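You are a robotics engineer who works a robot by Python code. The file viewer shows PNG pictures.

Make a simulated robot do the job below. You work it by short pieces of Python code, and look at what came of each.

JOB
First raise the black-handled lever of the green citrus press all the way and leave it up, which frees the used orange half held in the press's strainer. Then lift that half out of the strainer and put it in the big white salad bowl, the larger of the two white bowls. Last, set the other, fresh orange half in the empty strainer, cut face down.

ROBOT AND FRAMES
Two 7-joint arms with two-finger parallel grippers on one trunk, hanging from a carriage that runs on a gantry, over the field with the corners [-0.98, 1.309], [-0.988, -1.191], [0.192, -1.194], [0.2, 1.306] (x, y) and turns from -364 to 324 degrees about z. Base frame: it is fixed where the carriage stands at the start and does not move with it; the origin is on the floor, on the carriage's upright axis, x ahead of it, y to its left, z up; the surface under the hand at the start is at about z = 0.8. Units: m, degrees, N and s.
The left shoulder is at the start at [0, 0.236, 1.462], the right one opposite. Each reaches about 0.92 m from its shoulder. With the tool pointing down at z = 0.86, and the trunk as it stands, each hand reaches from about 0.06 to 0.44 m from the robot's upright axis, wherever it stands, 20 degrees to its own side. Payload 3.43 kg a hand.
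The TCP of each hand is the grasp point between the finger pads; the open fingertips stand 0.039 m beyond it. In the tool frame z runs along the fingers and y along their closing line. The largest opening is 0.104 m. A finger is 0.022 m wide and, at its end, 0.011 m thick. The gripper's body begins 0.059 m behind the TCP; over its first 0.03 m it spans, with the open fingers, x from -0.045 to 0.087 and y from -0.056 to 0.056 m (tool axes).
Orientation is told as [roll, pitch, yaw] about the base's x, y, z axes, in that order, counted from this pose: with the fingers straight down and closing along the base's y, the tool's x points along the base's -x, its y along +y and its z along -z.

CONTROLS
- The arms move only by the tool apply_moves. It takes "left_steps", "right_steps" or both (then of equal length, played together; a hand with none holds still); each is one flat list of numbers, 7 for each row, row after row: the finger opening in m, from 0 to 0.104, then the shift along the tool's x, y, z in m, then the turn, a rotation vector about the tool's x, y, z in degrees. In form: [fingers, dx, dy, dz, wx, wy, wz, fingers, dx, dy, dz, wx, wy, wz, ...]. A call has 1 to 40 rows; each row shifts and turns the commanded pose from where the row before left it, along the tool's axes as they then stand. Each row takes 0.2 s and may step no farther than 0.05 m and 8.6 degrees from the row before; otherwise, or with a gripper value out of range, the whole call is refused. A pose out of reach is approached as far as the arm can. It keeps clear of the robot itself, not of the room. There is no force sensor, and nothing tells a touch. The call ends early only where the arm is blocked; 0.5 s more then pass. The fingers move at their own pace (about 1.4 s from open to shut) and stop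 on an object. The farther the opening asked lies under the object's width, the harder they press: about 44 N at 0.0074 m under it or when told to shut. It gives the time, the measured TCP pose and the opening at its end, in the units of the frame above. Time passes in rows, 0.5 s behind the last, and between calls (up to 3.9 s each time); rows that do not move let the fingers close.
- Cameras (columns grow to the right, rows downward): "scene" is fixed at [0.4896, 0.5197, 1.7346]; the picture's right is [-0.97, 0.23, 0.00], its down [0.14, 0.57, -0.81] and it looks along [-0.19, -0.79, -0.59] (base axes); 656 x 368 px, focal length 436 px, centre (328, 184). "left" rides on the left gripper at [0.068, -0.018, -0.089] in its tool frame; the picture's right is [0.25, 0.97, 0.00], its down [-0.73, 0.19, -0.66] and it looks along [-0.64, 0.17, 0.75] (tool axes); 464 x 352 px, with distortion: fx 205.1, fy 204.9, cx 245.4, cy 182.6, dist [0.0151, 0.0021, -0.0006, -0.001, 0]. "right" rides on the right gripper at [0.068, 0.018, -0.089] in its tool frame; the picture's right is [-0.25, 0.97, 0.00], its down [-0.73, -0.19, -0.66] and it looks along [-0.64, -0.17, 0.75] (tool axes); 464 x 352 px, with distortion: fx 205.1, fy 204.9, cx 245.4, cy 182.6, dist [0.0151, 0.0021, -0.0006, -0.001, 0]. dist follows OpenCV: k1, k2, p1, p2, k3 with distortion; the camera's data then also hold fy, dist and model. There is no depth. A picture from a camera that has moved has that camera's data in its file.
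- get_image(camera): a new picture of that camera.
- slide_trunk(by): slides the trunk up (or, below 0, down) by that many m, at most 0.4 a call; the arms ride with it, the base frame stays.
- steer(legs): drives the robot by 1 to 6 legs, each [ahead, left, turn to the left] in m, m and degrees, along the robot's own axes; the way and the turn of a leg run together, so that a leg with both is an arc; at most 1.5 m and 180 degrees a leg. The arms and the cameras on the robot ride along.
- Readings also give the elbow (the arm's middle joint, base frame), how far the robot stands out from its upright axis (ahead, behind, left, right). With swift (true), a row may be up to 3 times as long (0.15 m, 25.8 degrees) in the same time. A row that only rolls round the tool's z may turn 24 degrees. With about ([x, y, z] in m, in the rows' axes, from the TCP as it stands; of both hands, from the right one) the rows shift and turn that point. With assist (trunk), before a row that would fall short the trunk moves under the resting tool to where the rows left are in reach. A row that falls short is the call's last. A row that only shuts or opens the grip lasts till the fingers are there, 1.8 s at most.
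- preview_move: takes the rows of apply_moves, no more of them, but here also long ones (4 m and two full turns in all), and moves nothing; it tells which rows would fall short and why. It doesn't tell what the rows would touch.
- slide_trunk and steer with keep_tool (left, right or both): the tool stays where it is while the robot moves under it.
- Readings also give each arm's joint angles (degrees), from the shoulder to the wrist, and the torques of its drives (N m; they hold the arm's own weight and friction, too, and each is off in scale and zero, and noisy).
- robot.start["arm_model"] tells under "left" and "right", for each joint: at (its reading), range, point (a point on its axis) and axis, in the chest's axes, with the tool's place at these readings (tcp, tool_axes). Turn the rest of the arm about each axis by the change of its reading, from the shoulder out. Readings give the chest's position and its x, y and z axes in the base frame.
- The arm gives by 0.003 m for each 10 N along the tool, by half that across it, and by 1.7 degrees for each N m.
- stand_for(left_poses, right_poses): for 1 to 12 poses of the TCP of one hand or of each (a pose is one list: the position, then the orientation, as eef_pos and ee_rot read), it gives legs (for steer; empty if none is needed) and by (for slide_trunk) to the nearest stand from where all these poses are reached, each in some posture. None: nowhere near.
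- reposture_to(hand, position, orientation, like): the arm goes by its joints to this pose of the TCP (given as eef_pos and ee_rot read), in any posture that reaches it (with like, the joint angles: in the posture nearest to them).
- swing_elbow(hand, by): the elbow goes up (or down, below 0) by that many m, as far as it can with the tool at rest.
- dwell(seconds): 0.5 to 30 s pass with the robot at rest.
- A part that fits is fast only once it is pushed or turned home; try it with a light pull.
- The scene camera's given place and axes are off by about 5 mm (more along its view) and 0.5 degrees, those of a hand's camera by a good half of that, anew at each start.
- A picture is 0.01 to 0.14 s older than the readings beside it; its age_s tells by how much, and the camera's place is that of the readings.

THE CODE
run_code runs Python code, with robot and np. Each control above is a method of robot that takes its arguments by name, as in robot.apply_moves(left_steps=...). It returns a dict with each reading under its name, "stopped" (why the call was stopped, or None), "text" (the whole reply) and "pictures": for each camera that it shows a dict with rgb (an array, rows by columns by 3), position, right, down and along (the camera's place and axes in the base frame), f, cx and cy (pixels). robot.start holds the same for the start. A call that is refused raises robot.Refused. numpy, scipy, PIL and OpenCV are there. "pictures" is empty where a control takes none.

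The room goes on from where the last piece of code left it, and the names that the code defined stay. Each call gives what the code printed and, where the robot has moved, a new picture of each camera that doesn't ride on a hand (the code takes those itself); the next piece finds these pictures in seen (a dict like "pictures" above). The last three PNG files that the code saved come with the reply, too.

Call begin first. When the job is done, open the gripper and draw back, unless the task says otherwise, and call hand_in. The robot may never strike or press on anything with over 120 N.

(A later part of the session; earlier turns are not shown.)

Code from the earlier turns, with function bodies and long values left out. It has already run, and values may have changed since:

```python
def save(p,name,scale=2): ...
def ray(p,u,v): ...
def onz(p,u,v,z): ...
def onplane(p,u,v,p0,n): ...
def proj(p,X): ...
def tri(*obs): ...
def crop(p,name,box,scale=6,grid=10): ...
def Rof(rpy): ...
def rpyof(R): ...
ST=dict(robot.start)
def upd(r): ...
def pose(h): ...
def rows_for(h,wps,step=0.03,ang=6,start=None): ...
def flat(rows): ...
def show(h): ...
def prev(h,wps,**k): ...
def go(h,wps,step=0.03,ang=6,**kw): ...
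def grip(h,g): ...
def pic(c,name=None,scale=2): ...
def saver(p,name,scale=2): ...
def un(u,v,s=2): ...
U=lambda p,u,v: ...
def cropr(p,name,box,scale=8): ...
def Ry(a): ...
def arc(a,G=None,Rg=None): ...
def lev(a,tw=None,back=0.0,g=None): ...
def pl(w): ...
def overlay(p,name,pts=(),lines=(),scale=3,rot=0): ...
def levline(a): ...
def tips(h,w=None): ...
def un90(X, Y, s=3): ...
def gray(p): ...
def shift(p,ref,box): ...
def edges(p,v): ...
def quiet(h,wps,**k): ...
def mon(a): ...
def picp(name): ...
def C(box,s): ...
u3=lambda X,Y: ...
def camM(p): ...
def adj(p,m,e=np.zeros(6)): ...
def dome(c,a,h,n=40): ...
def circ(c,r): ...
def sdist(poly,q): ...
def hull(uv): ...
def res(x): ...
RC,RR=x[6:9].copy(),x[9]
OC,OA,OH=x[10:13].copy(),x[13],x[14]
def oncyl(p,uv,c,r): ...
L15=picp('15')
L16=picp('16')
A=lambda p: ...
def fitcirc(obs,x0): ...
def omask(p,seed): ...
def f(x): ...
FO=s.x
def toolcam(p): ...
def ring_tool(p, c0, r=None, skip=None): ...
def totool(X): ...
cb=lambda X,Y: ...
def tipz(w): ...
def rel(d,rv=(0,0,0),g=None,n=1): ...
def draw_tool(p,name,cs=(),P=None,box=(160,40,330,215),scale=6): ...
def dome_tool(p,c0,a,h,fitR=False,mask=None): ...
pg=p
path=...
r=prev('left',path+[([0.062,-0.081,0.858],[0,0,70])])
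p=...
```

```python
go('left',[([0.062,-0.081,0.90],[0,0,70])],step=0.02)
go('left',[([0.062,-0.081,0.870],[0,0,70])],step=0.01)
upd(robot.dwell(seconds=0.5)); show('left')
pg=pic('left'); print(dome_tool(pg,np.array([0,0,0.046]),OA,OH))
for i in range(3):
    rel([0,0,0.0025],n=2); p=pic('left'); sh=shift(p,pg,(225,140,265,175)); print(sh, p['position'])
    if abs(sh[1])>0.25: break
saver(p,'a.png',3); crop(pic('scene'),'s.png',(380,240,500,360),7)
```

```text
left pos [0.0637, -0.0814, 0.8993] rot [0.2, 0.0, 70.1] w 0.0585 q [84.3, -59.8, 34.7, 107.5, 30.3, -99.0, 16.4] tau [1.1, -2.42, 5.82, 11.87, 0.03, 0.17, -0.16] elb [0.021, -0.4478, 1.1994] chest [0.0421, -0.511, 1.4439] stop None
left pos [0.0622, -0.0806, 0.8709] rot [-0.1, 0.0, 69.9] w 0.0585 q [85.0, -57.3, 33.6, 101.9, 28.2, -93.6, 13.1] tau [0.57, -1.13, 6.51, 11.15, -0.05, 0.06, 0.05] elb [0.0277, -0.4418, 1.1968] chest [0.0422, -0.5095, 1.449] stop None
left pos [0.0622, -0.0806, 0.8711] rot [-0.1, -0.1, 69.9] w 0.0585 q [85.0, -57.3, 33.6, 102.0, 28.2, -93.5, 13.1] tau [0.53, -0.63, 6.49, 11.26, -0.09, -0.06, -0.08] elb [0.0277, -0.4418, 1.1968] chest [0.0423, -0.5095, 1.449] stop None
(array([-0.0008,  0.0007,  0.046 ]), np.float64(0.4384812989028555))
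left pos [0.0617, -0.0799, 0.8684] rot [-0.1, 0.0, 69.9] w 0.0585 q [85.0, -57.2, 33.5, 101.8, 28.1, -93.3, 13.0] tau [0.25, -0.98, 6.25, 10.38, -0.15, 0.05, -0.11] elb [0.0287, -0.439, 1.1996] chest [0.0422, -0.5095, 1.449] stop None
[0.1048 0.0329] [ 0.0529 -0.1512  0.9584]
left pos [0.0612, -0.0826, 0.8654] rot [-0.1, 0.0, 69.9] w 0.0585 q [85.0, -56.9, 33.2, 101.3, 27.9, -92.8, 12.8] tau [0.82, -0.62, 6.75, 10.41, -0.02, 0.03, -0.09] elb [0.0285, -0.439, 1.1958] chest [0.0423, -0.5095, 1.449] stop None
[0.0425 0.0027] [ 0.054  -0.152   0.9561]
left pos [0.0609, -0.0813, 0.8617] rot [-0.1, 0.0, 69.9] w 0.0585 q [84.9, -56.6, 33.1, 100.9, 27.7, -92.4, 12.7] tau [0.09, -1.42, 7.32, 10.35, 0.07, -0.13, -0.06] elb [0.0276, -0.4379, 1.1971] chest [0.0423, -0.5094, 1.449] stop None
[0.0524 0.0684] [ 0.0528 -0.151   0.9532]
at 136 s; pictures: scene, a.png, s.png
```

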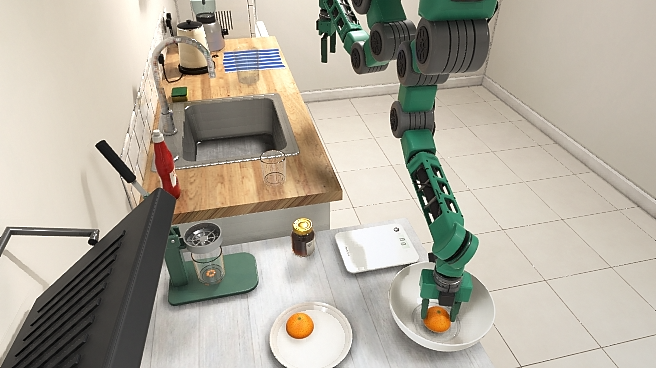

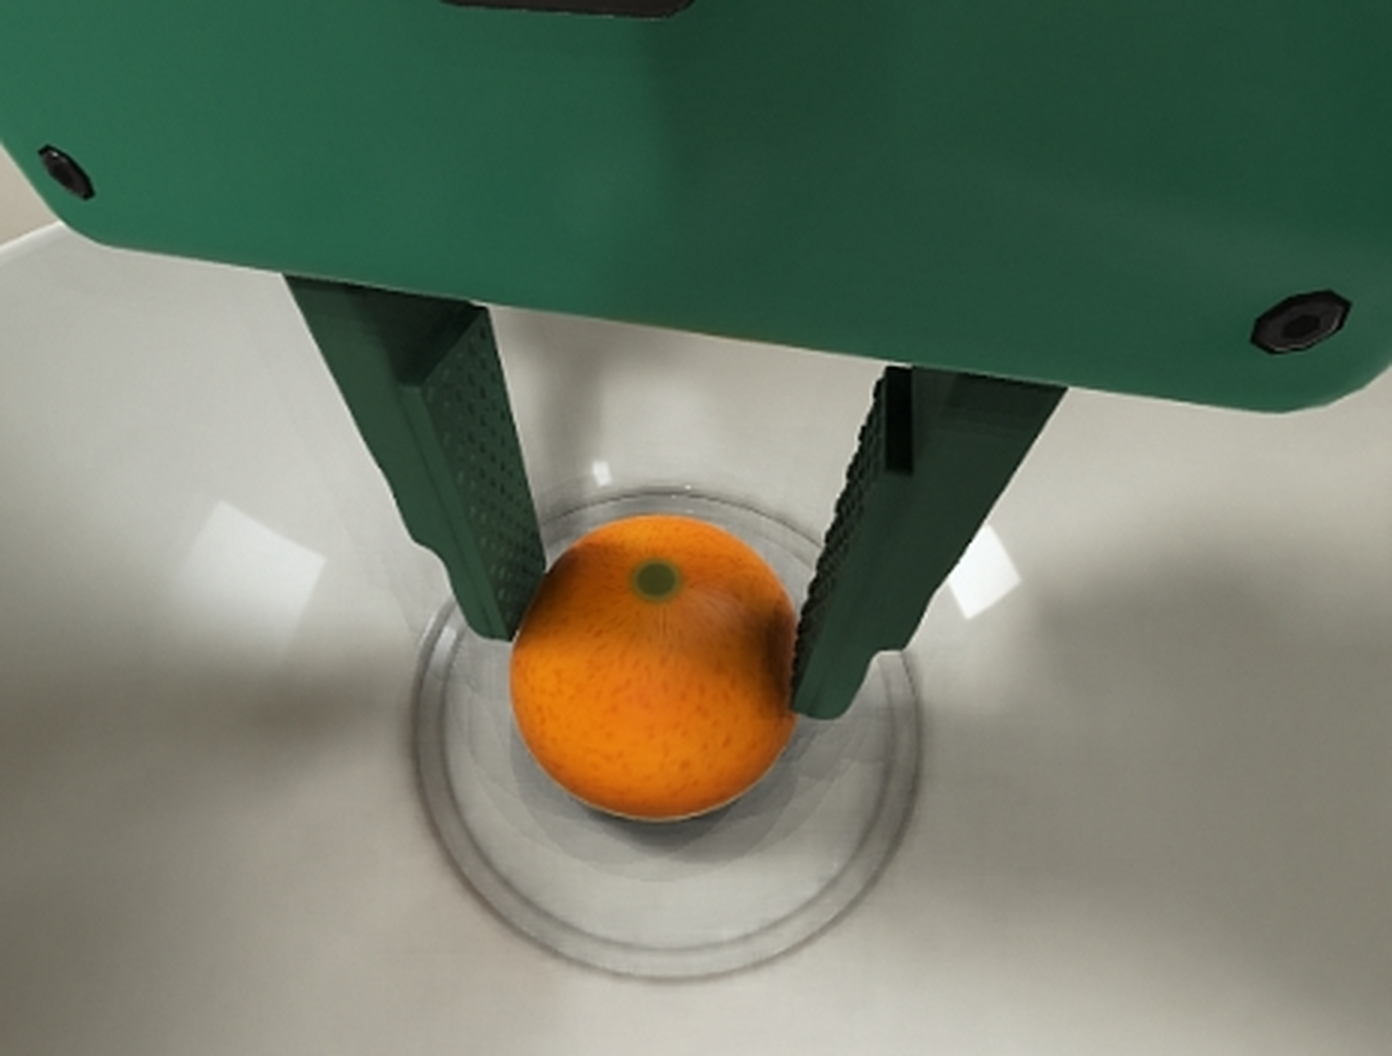

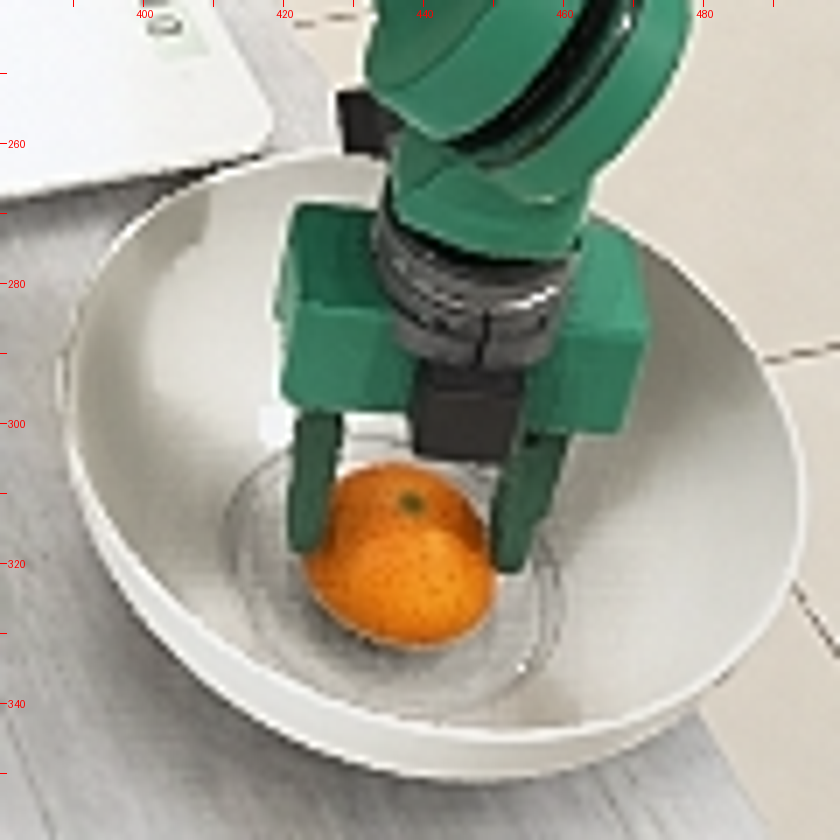

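```python
pp=p
for i in range(4):
    rel([0,0,0.002],n=2); p=pic('left'); sh=shift(p,pg,(225,140,265,175)); bg=shift(p,pp,(215,160,275,200)); bg2=shift(p,pp,(250,182,275,200)); print(sh,bg2, p['position']); pp=p
    if abs(sh[1])>0.25 or ST['left_joint torques'][3]<9.3: break
saver(p,'a.png',3)
```

```text
left pos [0.0616, -0.0812, 0.8618] rot [-0.1, 0.0, 69.9] w 0.0585 q [84.9, -56.4, 32.9, 100.6, 27.6, -92.1, 12.5] tau [0.94, 0.01, 6.09, 10.04, -0.02, 0.01, -0.13] elb [0.0276, -0.4379, 1.1971] chest [0.0423, -0.5095, 1.449] stop None
[0.0068 0.0467] [-0.1111  1.2012] [ 0.053  -0.1517  0.9519]
left pos [0.0601, -0.0818, 0.8577] rot [-0.1, 0.0, 69.9] w 0.0585 q [84.9, -56.2, 32.8, 100.4, 27.5, -91.8, 12.4] tau [2.21, -0.45, 6.64, 10.55, -0.02, 0.12, -0.09] elb [0.0293, -0.44, 1.1931] chest [0.0423, -0.5095, 1.449] stop None
[0.0545 0.0416] [0.3763 1.3381] [ 0.0542 -0.1514  0.9491]
left pos [0.06, -0.0804, 0.8557] rot [-0.1, -0.1, 69.9] w 0.0585 q [85.0, -56.0, 32.6, 100.1, 27.4, -91.5, 12.3] tau [1.08, -1.12, 6.32, 10.33, -0.1, 0.02, -0.13] elb [0.0293, -0.44, 1.1931] chest [0.0423, -0.5095, 1.449] stop None
[0.0476 0.0805] [0.837  1.3912] [ 0.0549 -0.1512  0.949 ]
left pos [0.0615, -0.0807, 0.8552] rot [-0.1, -0.1, 69.9] w 0.0585 q [85.0, -55.8, 32.5, 99.7, 27.2, -91.2, 12.1] tau [0.71, 0.71, 6.23, 10.38, -0.04, 0.07, -0.09] elb [0.0275, -0.44, 1.1936] chest [0.0423, -0.5095, 1.449] stop None
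[0.1805 0.1166] [0.2718 1.5299] [ 0.0529 -0.1516  0.9462]
at 139 s; pictures: scene, a.png
```

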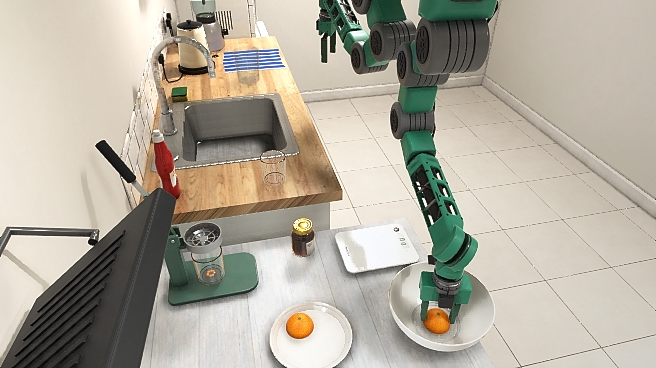

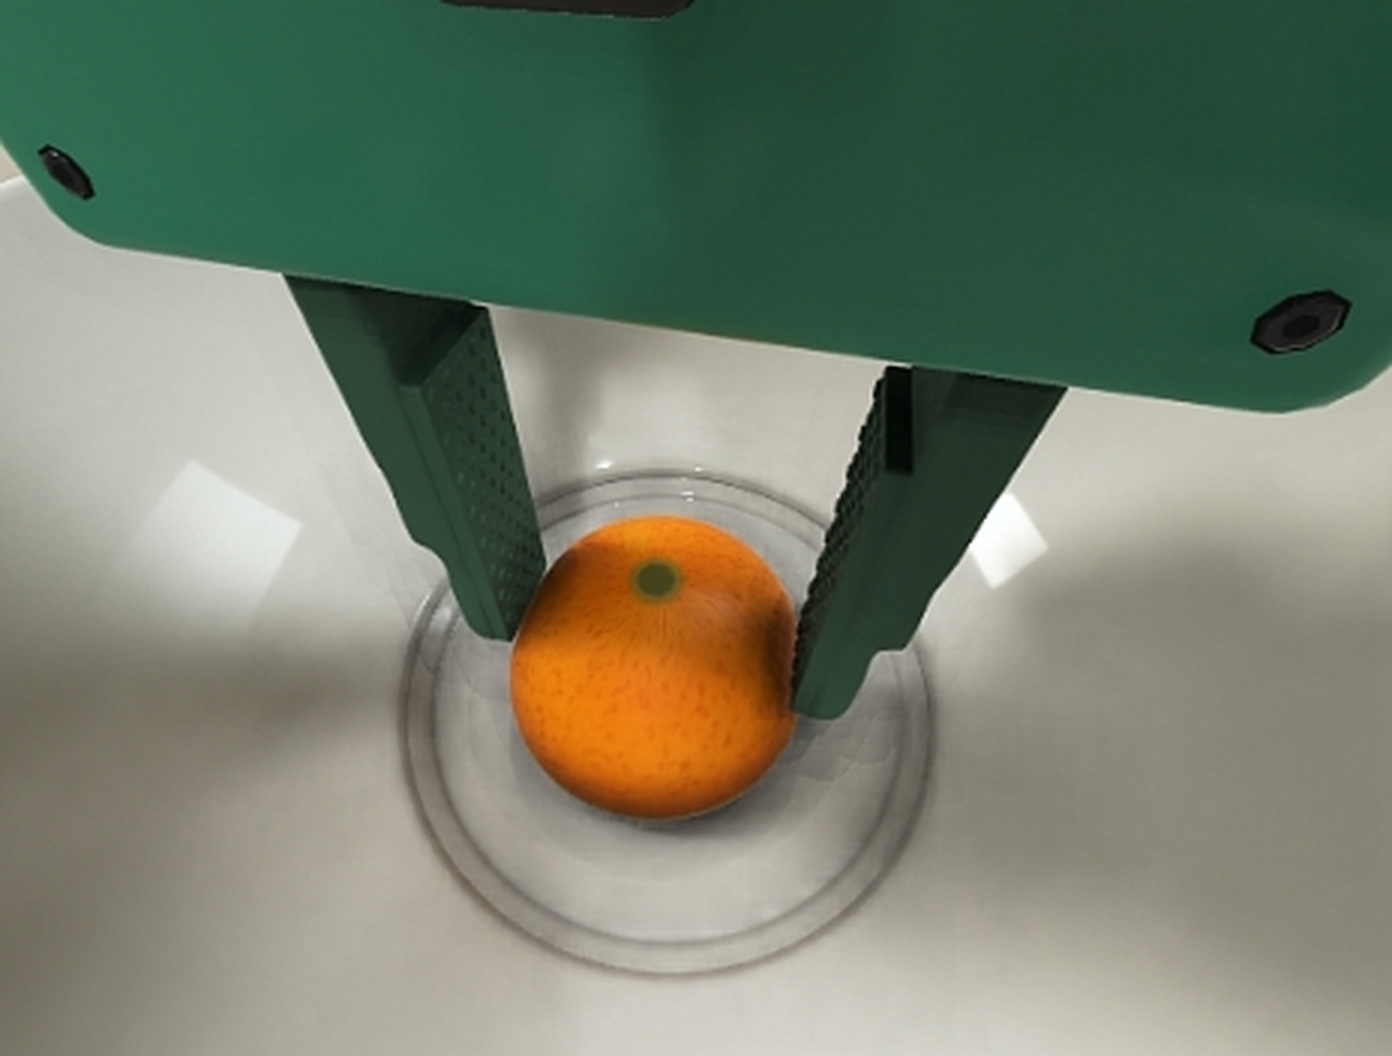

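```python
for i in range(2):
    rel([0,0,0.0015],n=2); p=pic('left'); sh=shift(p,pg,(225,140,265,175)); bg2=shift(p,pp,(250,182,275,200)); print(sh,bg2, p['position']); pp=p
    if abs(sh[1])>0.25 or ST['left_joint torques'][3]<9.5 or bg2[1]<0.5: break
grip('left',0.080); upd(robot.dwell(seconds=0.5))
p=pic('left'); print(dome_tool(p,np.array([0,0,0.046]),OA,OH))
rel([0,0,-0.14],n=7)
p=pic('left'); saver(p,'a.png',2)
```

```text
left pos [0.0611, -0.0816, 0.8544] rot [-0.1, -0.1, 69.9] w 0.0585 q [85.0, -55.6, 32.4, 99.5, 27.1, -90.9, 12.0] tau [1.16, -0.33, 6.31, 10.82, -0.11, 0.17, -0.18] elb [0.0275, -0.44, 1.1936] chest [0.0423, -0.5095, 1.449] stop None
[0.152  0.1683] [0.5398 1.0984] [ 0.054  -0.1523  0.9447]
left pos [0.062, -0.0816, 0.8534] rot [-0.1, -0.1, 69.9] w 0.0585 q [84.9, -55.5, 32.3, 99.4, 27.1, -90.8, 12.0] tau [0.78, -0.4, 5.95, 10.51, -0.03, 0.1, -0.09] elb [0.0253, -0.4365, 1.1927] chest [0.0422, -0.5095, 1.449] stop None
[0.0249 0.6101] [0.7179 0.7357] [ 0.053  -0.1505  0.9423]
left pos [0.0615, -0.0814, 0.8515] rot [0.0, -0.1, 69.9] w 0.0796 q [84.9, -55.4, 32.2, 99.2, 27.0, -90.6, 11.9] tau [0.82, -0.95, 6.49, 10.91, 0.1, -0.06, -0.16] elb [0.0269, -0.439, 1.1956] chest [0.0423, -0.5094, 1.449] stop None
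(array([-0.0009,  0.0006,  0.0454]), np.float64(0.148013583994826))
left pos [0.0612, -0.0827, 0.9913] rot [0.0, -0.1, 69.9] w 0.0799 q [84.9, -67.7, 42.5, 118.0, 37.4, -113.4, 22.5] tau [0.85, -0.91, 5.94, 11.28, 0.08, -0.13, -0.06] elb [0.0273, -0.4583, 1.2238] chest [0.0423, -0.5094, 1.449] stop None
at 143 s; pictures: scene, a.png
```

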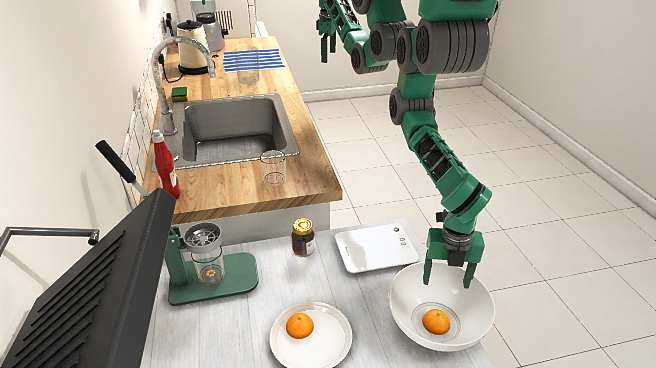

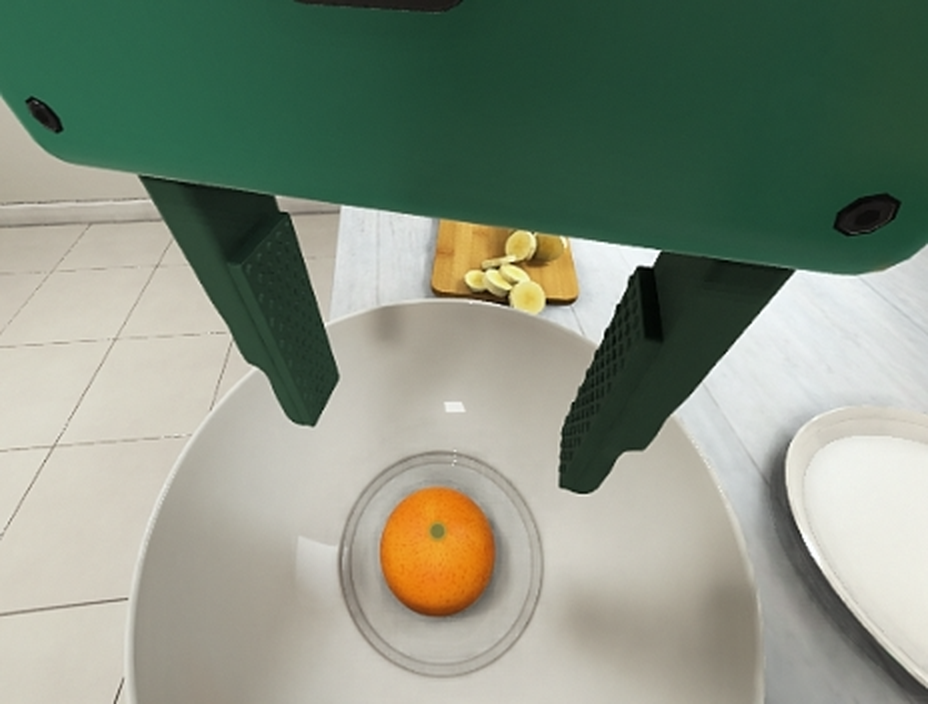

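```python
go('left',[([0.28,-0.15,1.0],[0,0,35]),([0.50,-0.31,1.05],[0,0,10]),([0.59,-0.364,1.04],[0,0,0])],step=0.03)
upd(robot.dwell(seconds=0.5))
L20=picp('20'); cropr(L20,'a.png',(150,160,300,310),7)
go('left',[([0.53,-0.36,1.02],[0,-28,-10])])
L21=picp('21'); cropr(L21,'b.png',(150,160,300,310),7)
```

```text
left pos [0.5887, -0.3633, 1.043] rot [0.1, -0.1, -0.1] w 0.0799 q [-9.0, 7.5, 47.8, 45.2, 43.7, -124.9, 52.9] tau [1.64, 19.1, 14.96, 11.21, -0.06, 0.01, -0.18] elb [0.2146, -0.3049, 1.226] chest [0.0421, -0.5094, 1.449] stop None
left pos [0.5308, -0.3594, 1.0214] rot [-0.2, -27.9, -9.9] w 0.0799 q [-9.5, -27.0, 47.4, 81.4, 26.1, -87.8, 25.4] tau [0.75, 11.44, 12.02, 11.1, 0.04, 0.39, -0.08] elb [0.0604, -0.2762, 1.1692] chest [0.0413, -0.5103, 1.4526] stop None
at 150 s; pictures: scene, a.png, b.png
```

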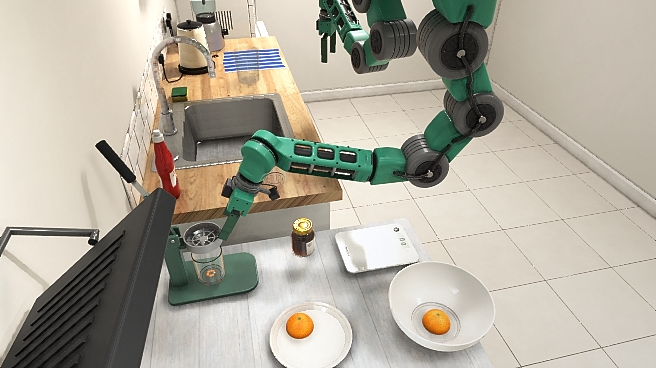

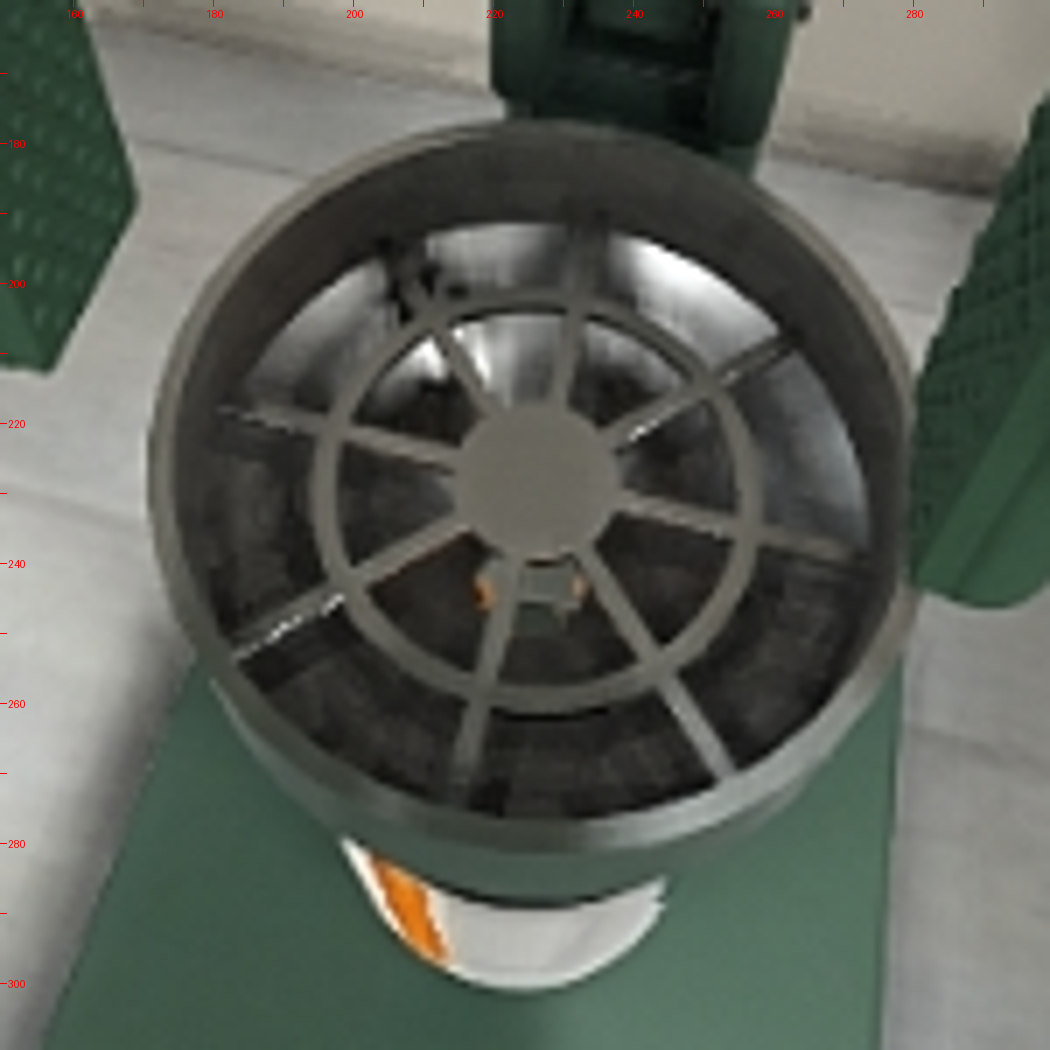

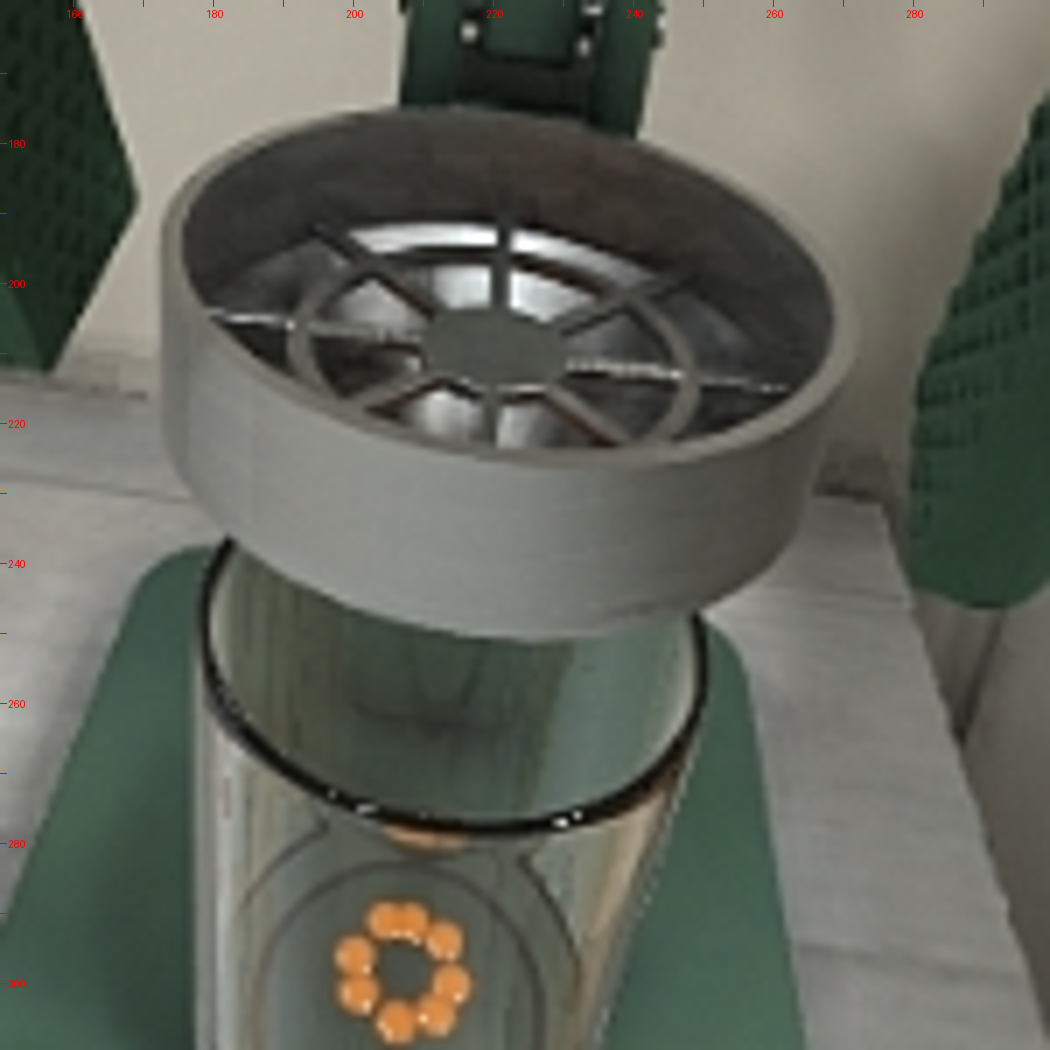

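```python
c20=C((150,160),7)
print('grate',tri((A(L20),*c20(537,480)),(A(L21),*c20(493,347))))
PR=fitcirc([(L15,[(205,930),(240,770),(330,640),(580,522),(720,560),(830,670),(880,850),(850,1010)]),(L16,[(40,1050),(160,840),(330,700),(560,630),(720,655),(850,730),(1030,910),(1095,1045)])],[0.38,-0.11,0.82,0.095]); print('plate rim',PR)
PF=fitcirc([(L15,[(293,880),(320,730),(440,615),(570,572),(812,830),(780,985),(350,1050)]),(L16,[(185,1040),(240,880),(310,800),(370,745),(890,825),(950,920),(980,1040)])],[0.38,-0.11,0.807,0.075]); print('plate flat',PF)
wp=[([0.48,-0.28,1.03],[0,-5,-15]),([0.3966,-0.1507,0.96],[0,0,-30],0.072),([0.3966,-0.1507,0.885],[0,0,-30],0.072)]
r=prev('left',wp+[([0.3966,-0.1507,0.85],[0,0,-30])])
if 'every row' in r['text']:
    go('left',wp,step=0.025); upd(robot.dwell(seconds=0.5)); show('left')
    p=pic('left'); c0=totool(FO[:3]); print(c0,dome_tool(p,c0,OA,OH),dome_tool(p,c0,FO[3],FO[4])); saver(p,'a.png',2)
```

```text
grate (array([ 0.6029, -0.3645,  0.9581]), [0.0004, 0.0004])
plate rim (array([ 0.3755, -0.1134,  0.8171,  0.1011]), np.float64(2.9085314181605444))
plate flat (array([ 0.3761, -0.1142,  0.8095,  0.0833]), np.float64(2.9939087661536314))
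every row is in reach
left pos [0.3966, -0.1499, 0.8835] rot [0.0, 0.1, -29.8] w 0.0719 q [19.4, -27.0, 40.8, 71.3, 31.9, -102.6, -17.1] tau [0.38, 7.38, 10.48, 11.31, -0.19, 0.04, -0.06] elb [0.0471, -0.2738, 1.1675] chest [0.0418, -0.5096, 1.4604] stop None
left pos [0.3962, -0.15, 0.8838] rot [0.1, 0.1, -29.8] w 0.0719 q [19.4, -27.1, 40.8, 71.5, 31.8, -102.6, -17.1] tau [1.58, 8.3, 10.96, 10.97, -0.03, -0.07, -0.14] elb [0.0438, -0.2747, 1.1672] chest [0.0418, -0.5096, 1.4604] stop None
[-0.0008 -0.0005  0.0762] (array([-0.0015, -0.0002,  0.0812]), np.float64(0.13243905274280132)) (array([-0.0001, -0.0005,  0.0772]), np.float64(0.08410265005838927))
at 154 s; pictures: scene, a.png
```

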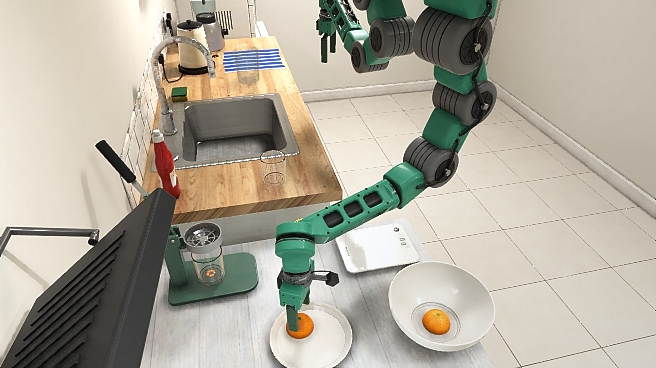

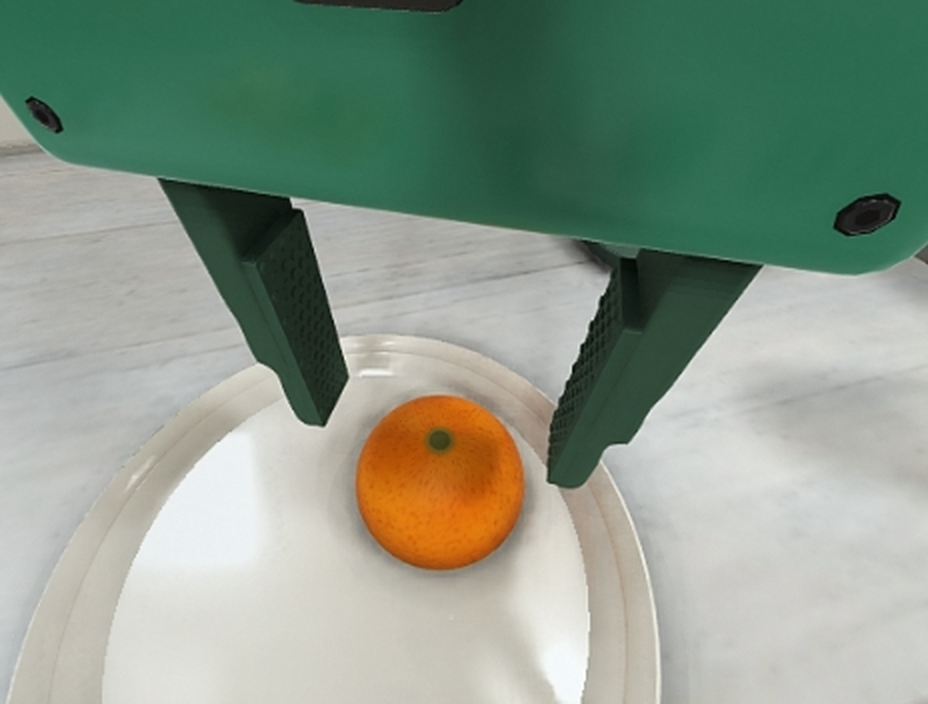

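```python
print('used half in grip, fresh model',dome_tool(pg,np.array([0,0,0.046]),FO[3],FO[4]))
rel([-0.0001,-0.0005,0.0325],n=6); upd(robot.dwell(seconds=0.5)); show('left')
p=pic('left'); print(dome_tool(p,np.array([0,0,0.045]),FO[3],FO[4]),dome_tool(p,np.array([0,0,0.045]),OA,OH)); draw_tool(p,'a.png')
```

```text
used half in grip, fresh model (array([0.0007, 0.0003, 0.0424]), np.float64(0.6177572883562608))
left pos [0.3955, -0.1511, 0.8516] rot [0.1, 0.1, -29.8] w 0.0719 q [19.4, -24.2, 38.0, 65.9, 28.7, -95.5, -20.3] tau [1.48, 8.34, 10.63, 10.54, -0.15, 0.08, -0.11] elb [0.0523, -0.2698, 1.1694] chest [0.0436, -0.5094, 1.4656] stop None
left pos [0.3957, -0.1511, 0.8517] rot [0.1, 0.1, -29.8] w 0.0719 q [19.4, -24.2, 38.0, 66.0, 28.7, -95.4, -20.3] tau [0.87, 8.67, 11.15, 10.81, 0.07, -0.05, -0.16] elb [0.0468, -0.2727, 1.1678] chest [0.0437, -0.5093, 1.4656] stop None
(array([-0.0004, -0.    ,  0.0448]), np.float64(0.1550439270731851)) (array([-0.0019,  0.0004,  0.0485]), np.float64(0.20195390771184307))
at 156 s; pictures: scene, a.png
```

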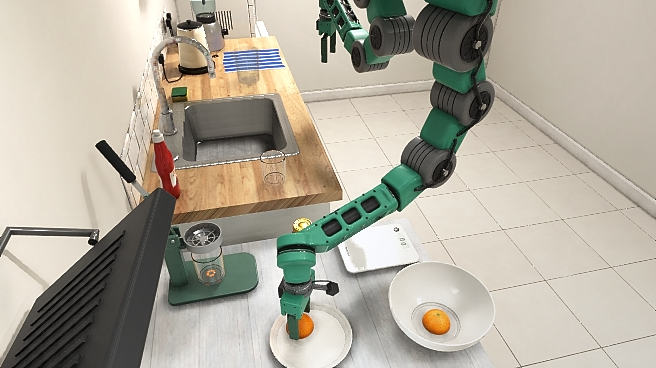

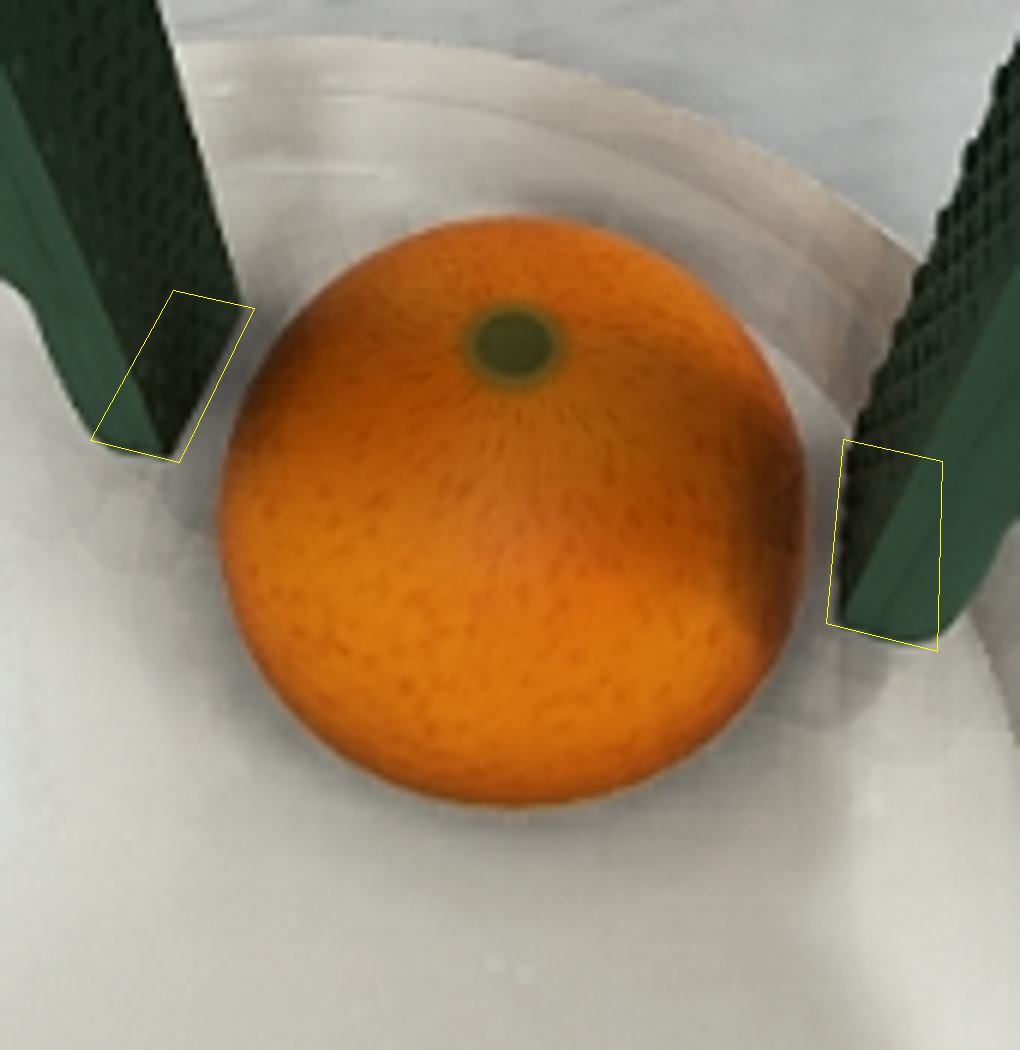

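```python
rel([-0.0003,0,0.001],n=1)
grip('left',0.0565); upd(robot.dwell(seconds=0.8)); show('left')
pg=pic('left'); print(dome_tool(pg,np.array([0,0,0.044]),FO[3],FO[4]))
rel([0,0,-0.007],n=3)
for i in range(3):
    p=pic('left'); print(ST['left_width'],dome_tool(p,np.array([0,0,0.044]),FO[3],FO[4]), shift(p,pg,(225,140,265,175)))
    upd(robot.dwell(seconds=1.5))
draw_tool(p,'a.png')
```

```text
left pos [0.3951, -0.1521, 0.8506] rot [0.1, 0.1, -29.8] w 0.0719 q [19.4, -24.1, 37.9, 65.9, 28.6, -95.2, -20.4] tau [1.3, 8.95, 10.59, 10.75, -0.01, 0.06, -0.22] elb [0.0468, -0.2727, 1.1678] chest [0.0436, -0.5093, 1.4656] stop None
left pos [0.3958, -0.1502, 0.8512] rot [0.1, 0.1, -29.8] w 0.0585 q [19.4, -23.9, 37.9, 65.7, 28.6, -95.3, -20.4] tau [1.13, 9.72, 10.8, 10.6, -0.09, 0.06, -0.15] elb [0.0495, -0.2699, 1.1731] chest [0.0436, -0.5094, 1.4656] stop None
left pos [0.3956, -0.1503, 0.8509] rot [0.1, 0.1, -29.8] w 0.0585 q [19.4, -23.9, 37.9, 65.7, 28.6, -95.2, -20.4] tau [1.39, 9.51, 10.99, 10.82, -0.06, 0.05, -0.14] elb [0.0495, -0.2699, 1.1731] chest [0.0436, -0.5094, 1.4656] stop None
(array([-0.0002,  0.    ,  0.0426]), np.float64(0.4349362247055071))
left pos [0.3963, -0.1503, 0.8588] rot [0.1, 0.1, -29.7] w 0.0579 q [19.4, -24.7, 38.8, 66.7, 29.2, -96.5, -19.8] tau [1.37, 8.86, 11.76, 11.45, 0.11, -0.08, -0.07] elb [0.0542, -0.2734, 1.1713] chest [0.0436, -0.5094, 1.4656] stop None
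0.0579 (array([-0.0002,  0.    ,  0.0426]), np.float64(0.42759466581423194)) [-0.069  -0.0074]
0.0579 (array([-0.0002,  0.0001,  0.0426]), np.float64(0.4060297872556487)) [-0.0981 -0.0196]
0.0579 (array([-0.0002,  0.    ,  0.0427]), np.float64(0.4188735633482971)) [-0.0772 -0.017 ]
at 164 s; pictures: scene, a.png
```

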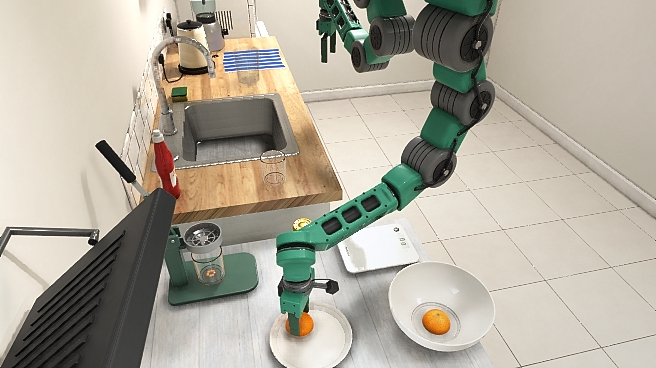

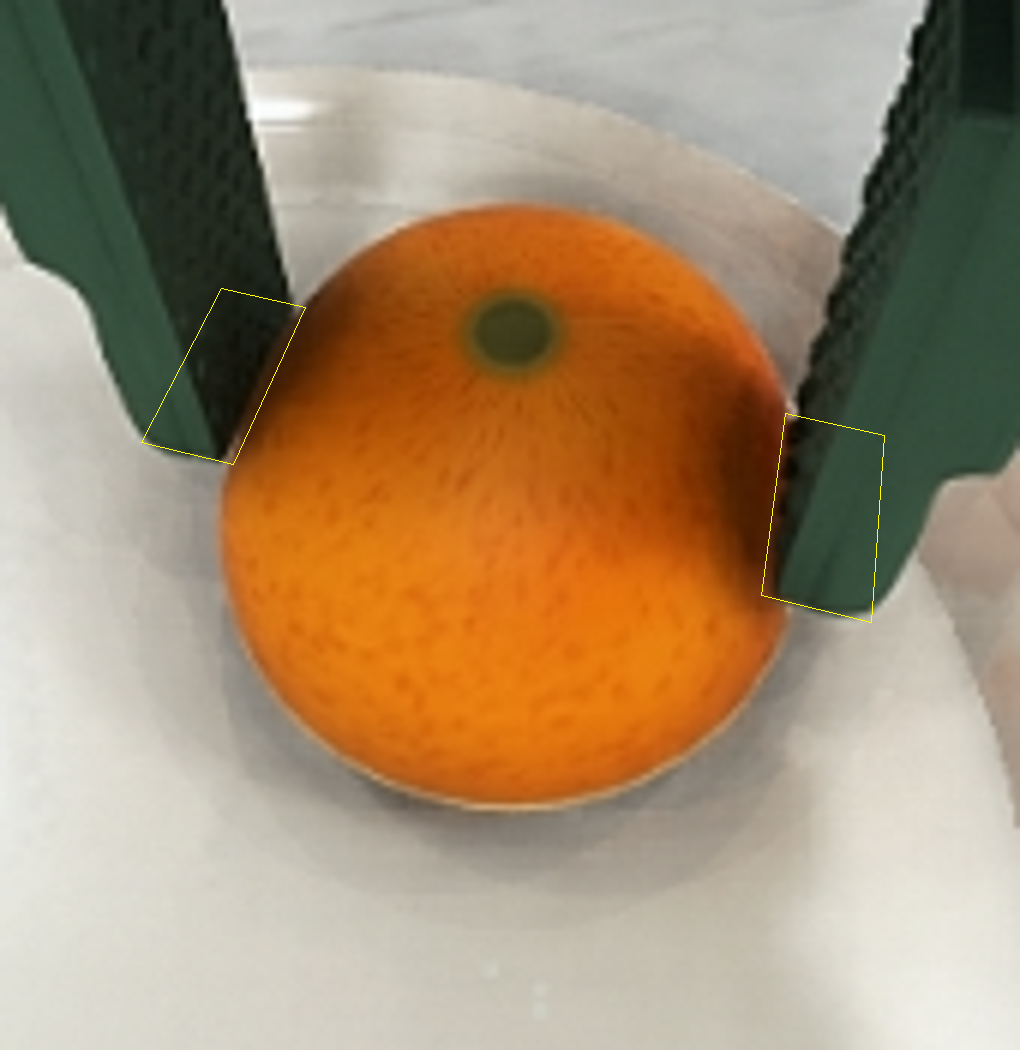

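```python
wp=[([0.3966,-0.1507,0.90],[0,0,-30]),([0.42,-0.18,1.0],[0,0,-25]),([0.47,-0.24,1.045],[0,0,-15]),([0.58,-0.35,1.045],[0,0,-1]),([0.6036,-0.3645,1.04],[0,0,0])]
r=prev('left',wp)
if 'every row' in r['text']:
    go('left',wp,step=0.018,ang=4); upd(robot.dwell(seconds=0.5)); show('left')
    p=pic('left'); print(dome_tool(p,np.array([0,0,0.044]),FO[3],FO[4]))
    c0=totool(RC+[0,-0.0005,0]); c,PP,e=ring_tool(p,c0); print(c0*1000,c*1000,len(PP),e)
    draw_tool(p,'a.png',[(c,RR)],PP,box=(160,20,330,215))
```

```text
every row is in reach
left pos [0.602, -0.365, 1.0397] rot [0.1, 0.1, -0.3] w 0.0579 q [-9.2, 10.7, 49.2, 35.3, 39.3, -117.3, 48.4] tau [1.16, 20.72, 15.78, 11.12, -0.04, 0.17, -0.12] elb [0.2309, -0.3048, 1.2584] chest [0.0435, -0.5093, 1.4656] stop None
left pos [0.6021, -0.3649, 1.0399] rot [0.1, 0.0, -0.3] w 0.0579 q [-9.1, 10.6, 49.3, 35.5, 39.3, -117.2, 48.3] tau [1.4, 18.97, 14.62, 11.18, -0.13, -0.02, -0.13] elb [0.2303, -0.3061, 1.2558] chest [0.0436, -0.5094, 1.4656] stop None
(array([-0.0002,  0.0002,  0.043 ]), np.float64(0.5263177683920979))
[-1.5449  0.2763 66.0461] [-3.2051  0.9481 72.6555] 21 0.24396801537093465
at 171 s; pictures: scene, a.png
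```

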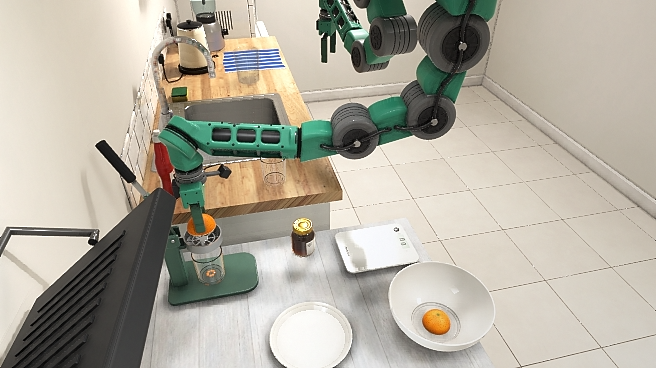

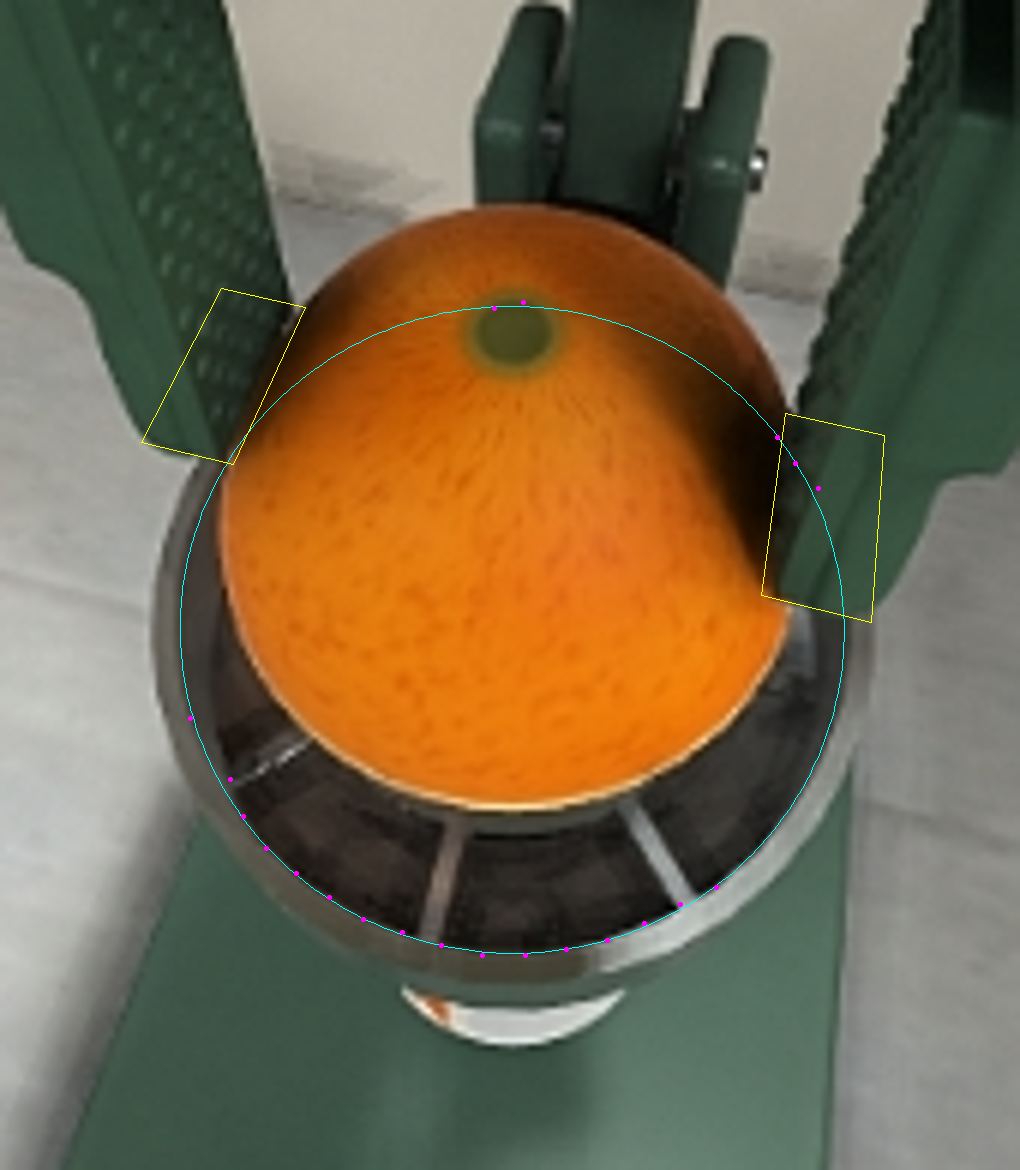

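```python
rel([-0.0015,0.0003,0.029],n=6); upd(robot.dwell(seconds=0.5)); show('left')
p=pic('left'); print(dome_tool(p,np.array([0,0,0.044]),FO[3],FO[4]))
c0=totool(RC+[0,-0.0005,0]); c,PP,e=ring_tool(p,np.array([0,0,0.038])); print(c0*1000,c*1000,len(PP),e)
draw_tool(p,'a.png',[(c,RR)],PP)
```

```text
left pos [0.6038, -0.366, 1.0103] rot [0.1, 0.0, -0.3] w 0.0579 q [-9.2, 12.4, 45.1, 34.2, 36.4, -111.9, 45.5] tau [0.79, 20.13, 15.16, 11.76, -0.01, 0.0, -0.09] elb [0.2317, -0.304, 1.2539] chest [0.0436, -0.5093, 1.4656] stop None
left pos [0.6037, -0.3661, 1.0103] rot [0.1, 0.0, -0.3] w 0.0579 q [-9.2, 12.3, 45.1, 34.2, 36.4, -111.9, 45.5] tau [0.82, 20.51, 15.06, 10.76, 0.13, -0.03, -0.1] elb [0.2337, -0.3065, 1.2539] chest [0.0436, -0.5093, 1.4656] stop None
(array([0.0001, 0.0002, 0.0422]), np.float64(0.646316896697069))
[ 0.0614  1.5196 36.4483] [-1.0732  1.4408 39.3696] 31 0.15733500352486876
at 173 s; pictures: scene, a.png
```

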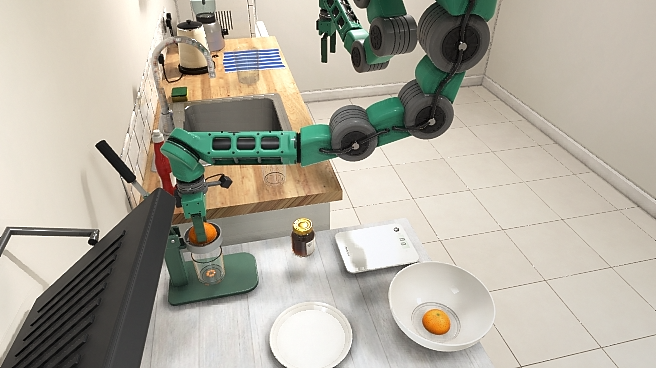

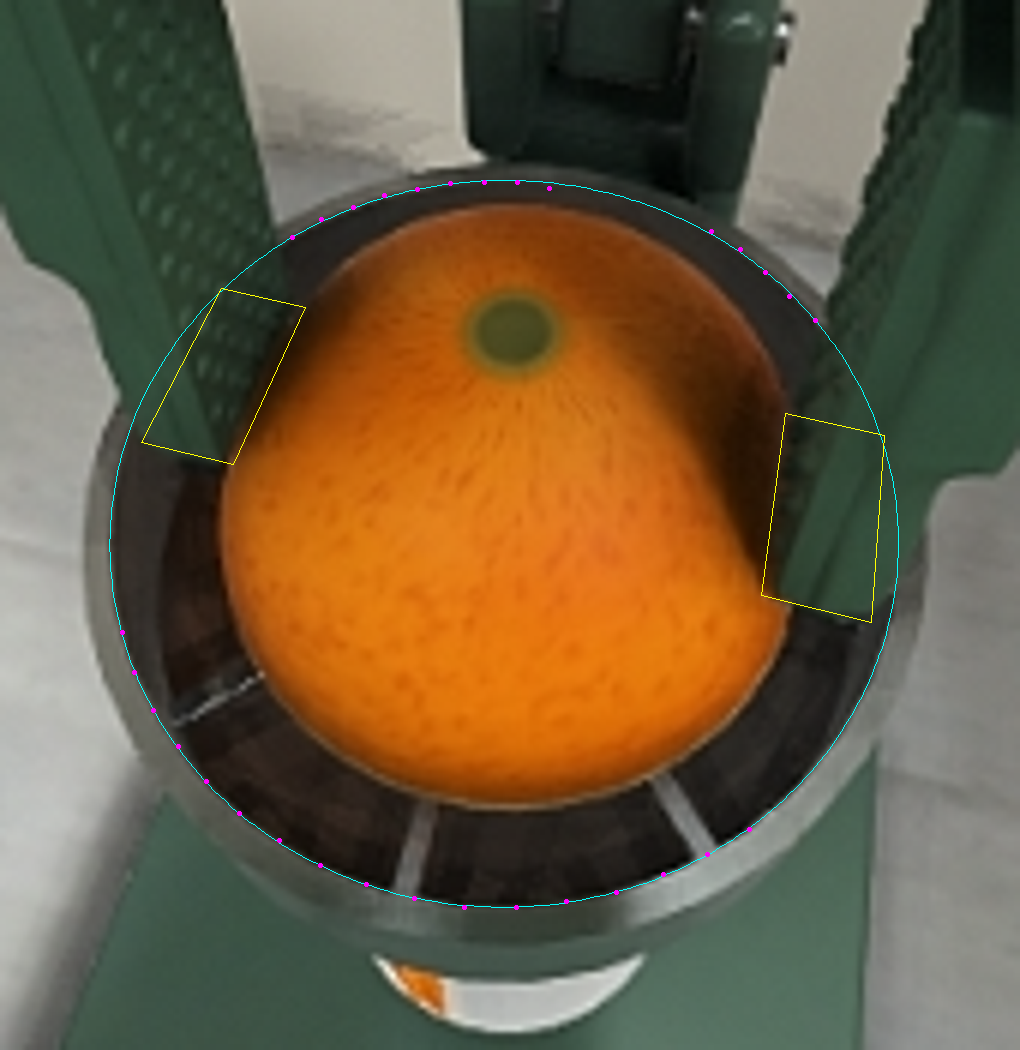

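```python
pg=p; Sb=pic('scene')
rel([-0.001,0.0014,0.003],n=2); rel([0,0,0.007],n=3)
p=pic('left'); c,PP,e=ring_tool(p,np.array([0,0,0.0294])); print(c*1000,len(PP),e,shift(p,pg,(225,140,265,175)))
for i in range(3):
    rel([0,0,0.0015],n=2); p=pic('left'); c,PP,e=ring_tool(p,c-[0,0,0.001]); sh=shift(p,pg,(225,140,265,175)); print(c*1000,len(PP),e,sh)
    if sh[1]>0.2 or ST['left_joint torques'][1]<18.3: break
draw_tool(p,'a.png',[(c,RR)],PP)
```

```text
left pos [0.6052, -0.3636, 1.0075] rot [0.1, 0.0, -0.3] w 0.0579 q [-8.9, 12.9, 44.5, 33.9, 36.1, -111.3, 45.0] tau [0.77, 20.94, 14.82, 10.84, -0.08, 0.08, -0.09] elb [0.2313, -0.3067, 1.2525] chest [0.0436, -0.5093, 1.4656] stop None
left pos [0.6051, -0.3641, 1.0017] rot [0.1, 0.1, -0.3] w 0.0579 q [-8.9, 13.2, 43.6, 33.7, 35.6, -110.2, 44.4] tau [1.2, 21.13, 15.12, 11.8, -0.14, 0.08, -0.14] elb [0.232, -0.3047, 1.249] chest [0.0436, -0.5094, 1.4656] stop None
[ 0.0208 -0.524  29.7801] 26 0.19697916795844395 [-0.0618  0.0116]
left pos [0.6054, -0.3641, 1.0012] rot [0.1, 0.0, -0.3] w 0.0579 q [-9.0, 13.2, 43.5, 33.6, 35.5, -110.0, 44.3] tau [0.84, 20.62, 13.97, 10.81, -0.18, 0.23, -0.11] elb [0.2352, -0.3043, 1.2497] chest [0.0436, -0.5093, 1.4656] stop None
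[ 0.2223 -0.5247 29.333 ] 27 0.1455030370562431 [-0.1753  0.389 ]
at 175 s; pictures: scene, a.png
```

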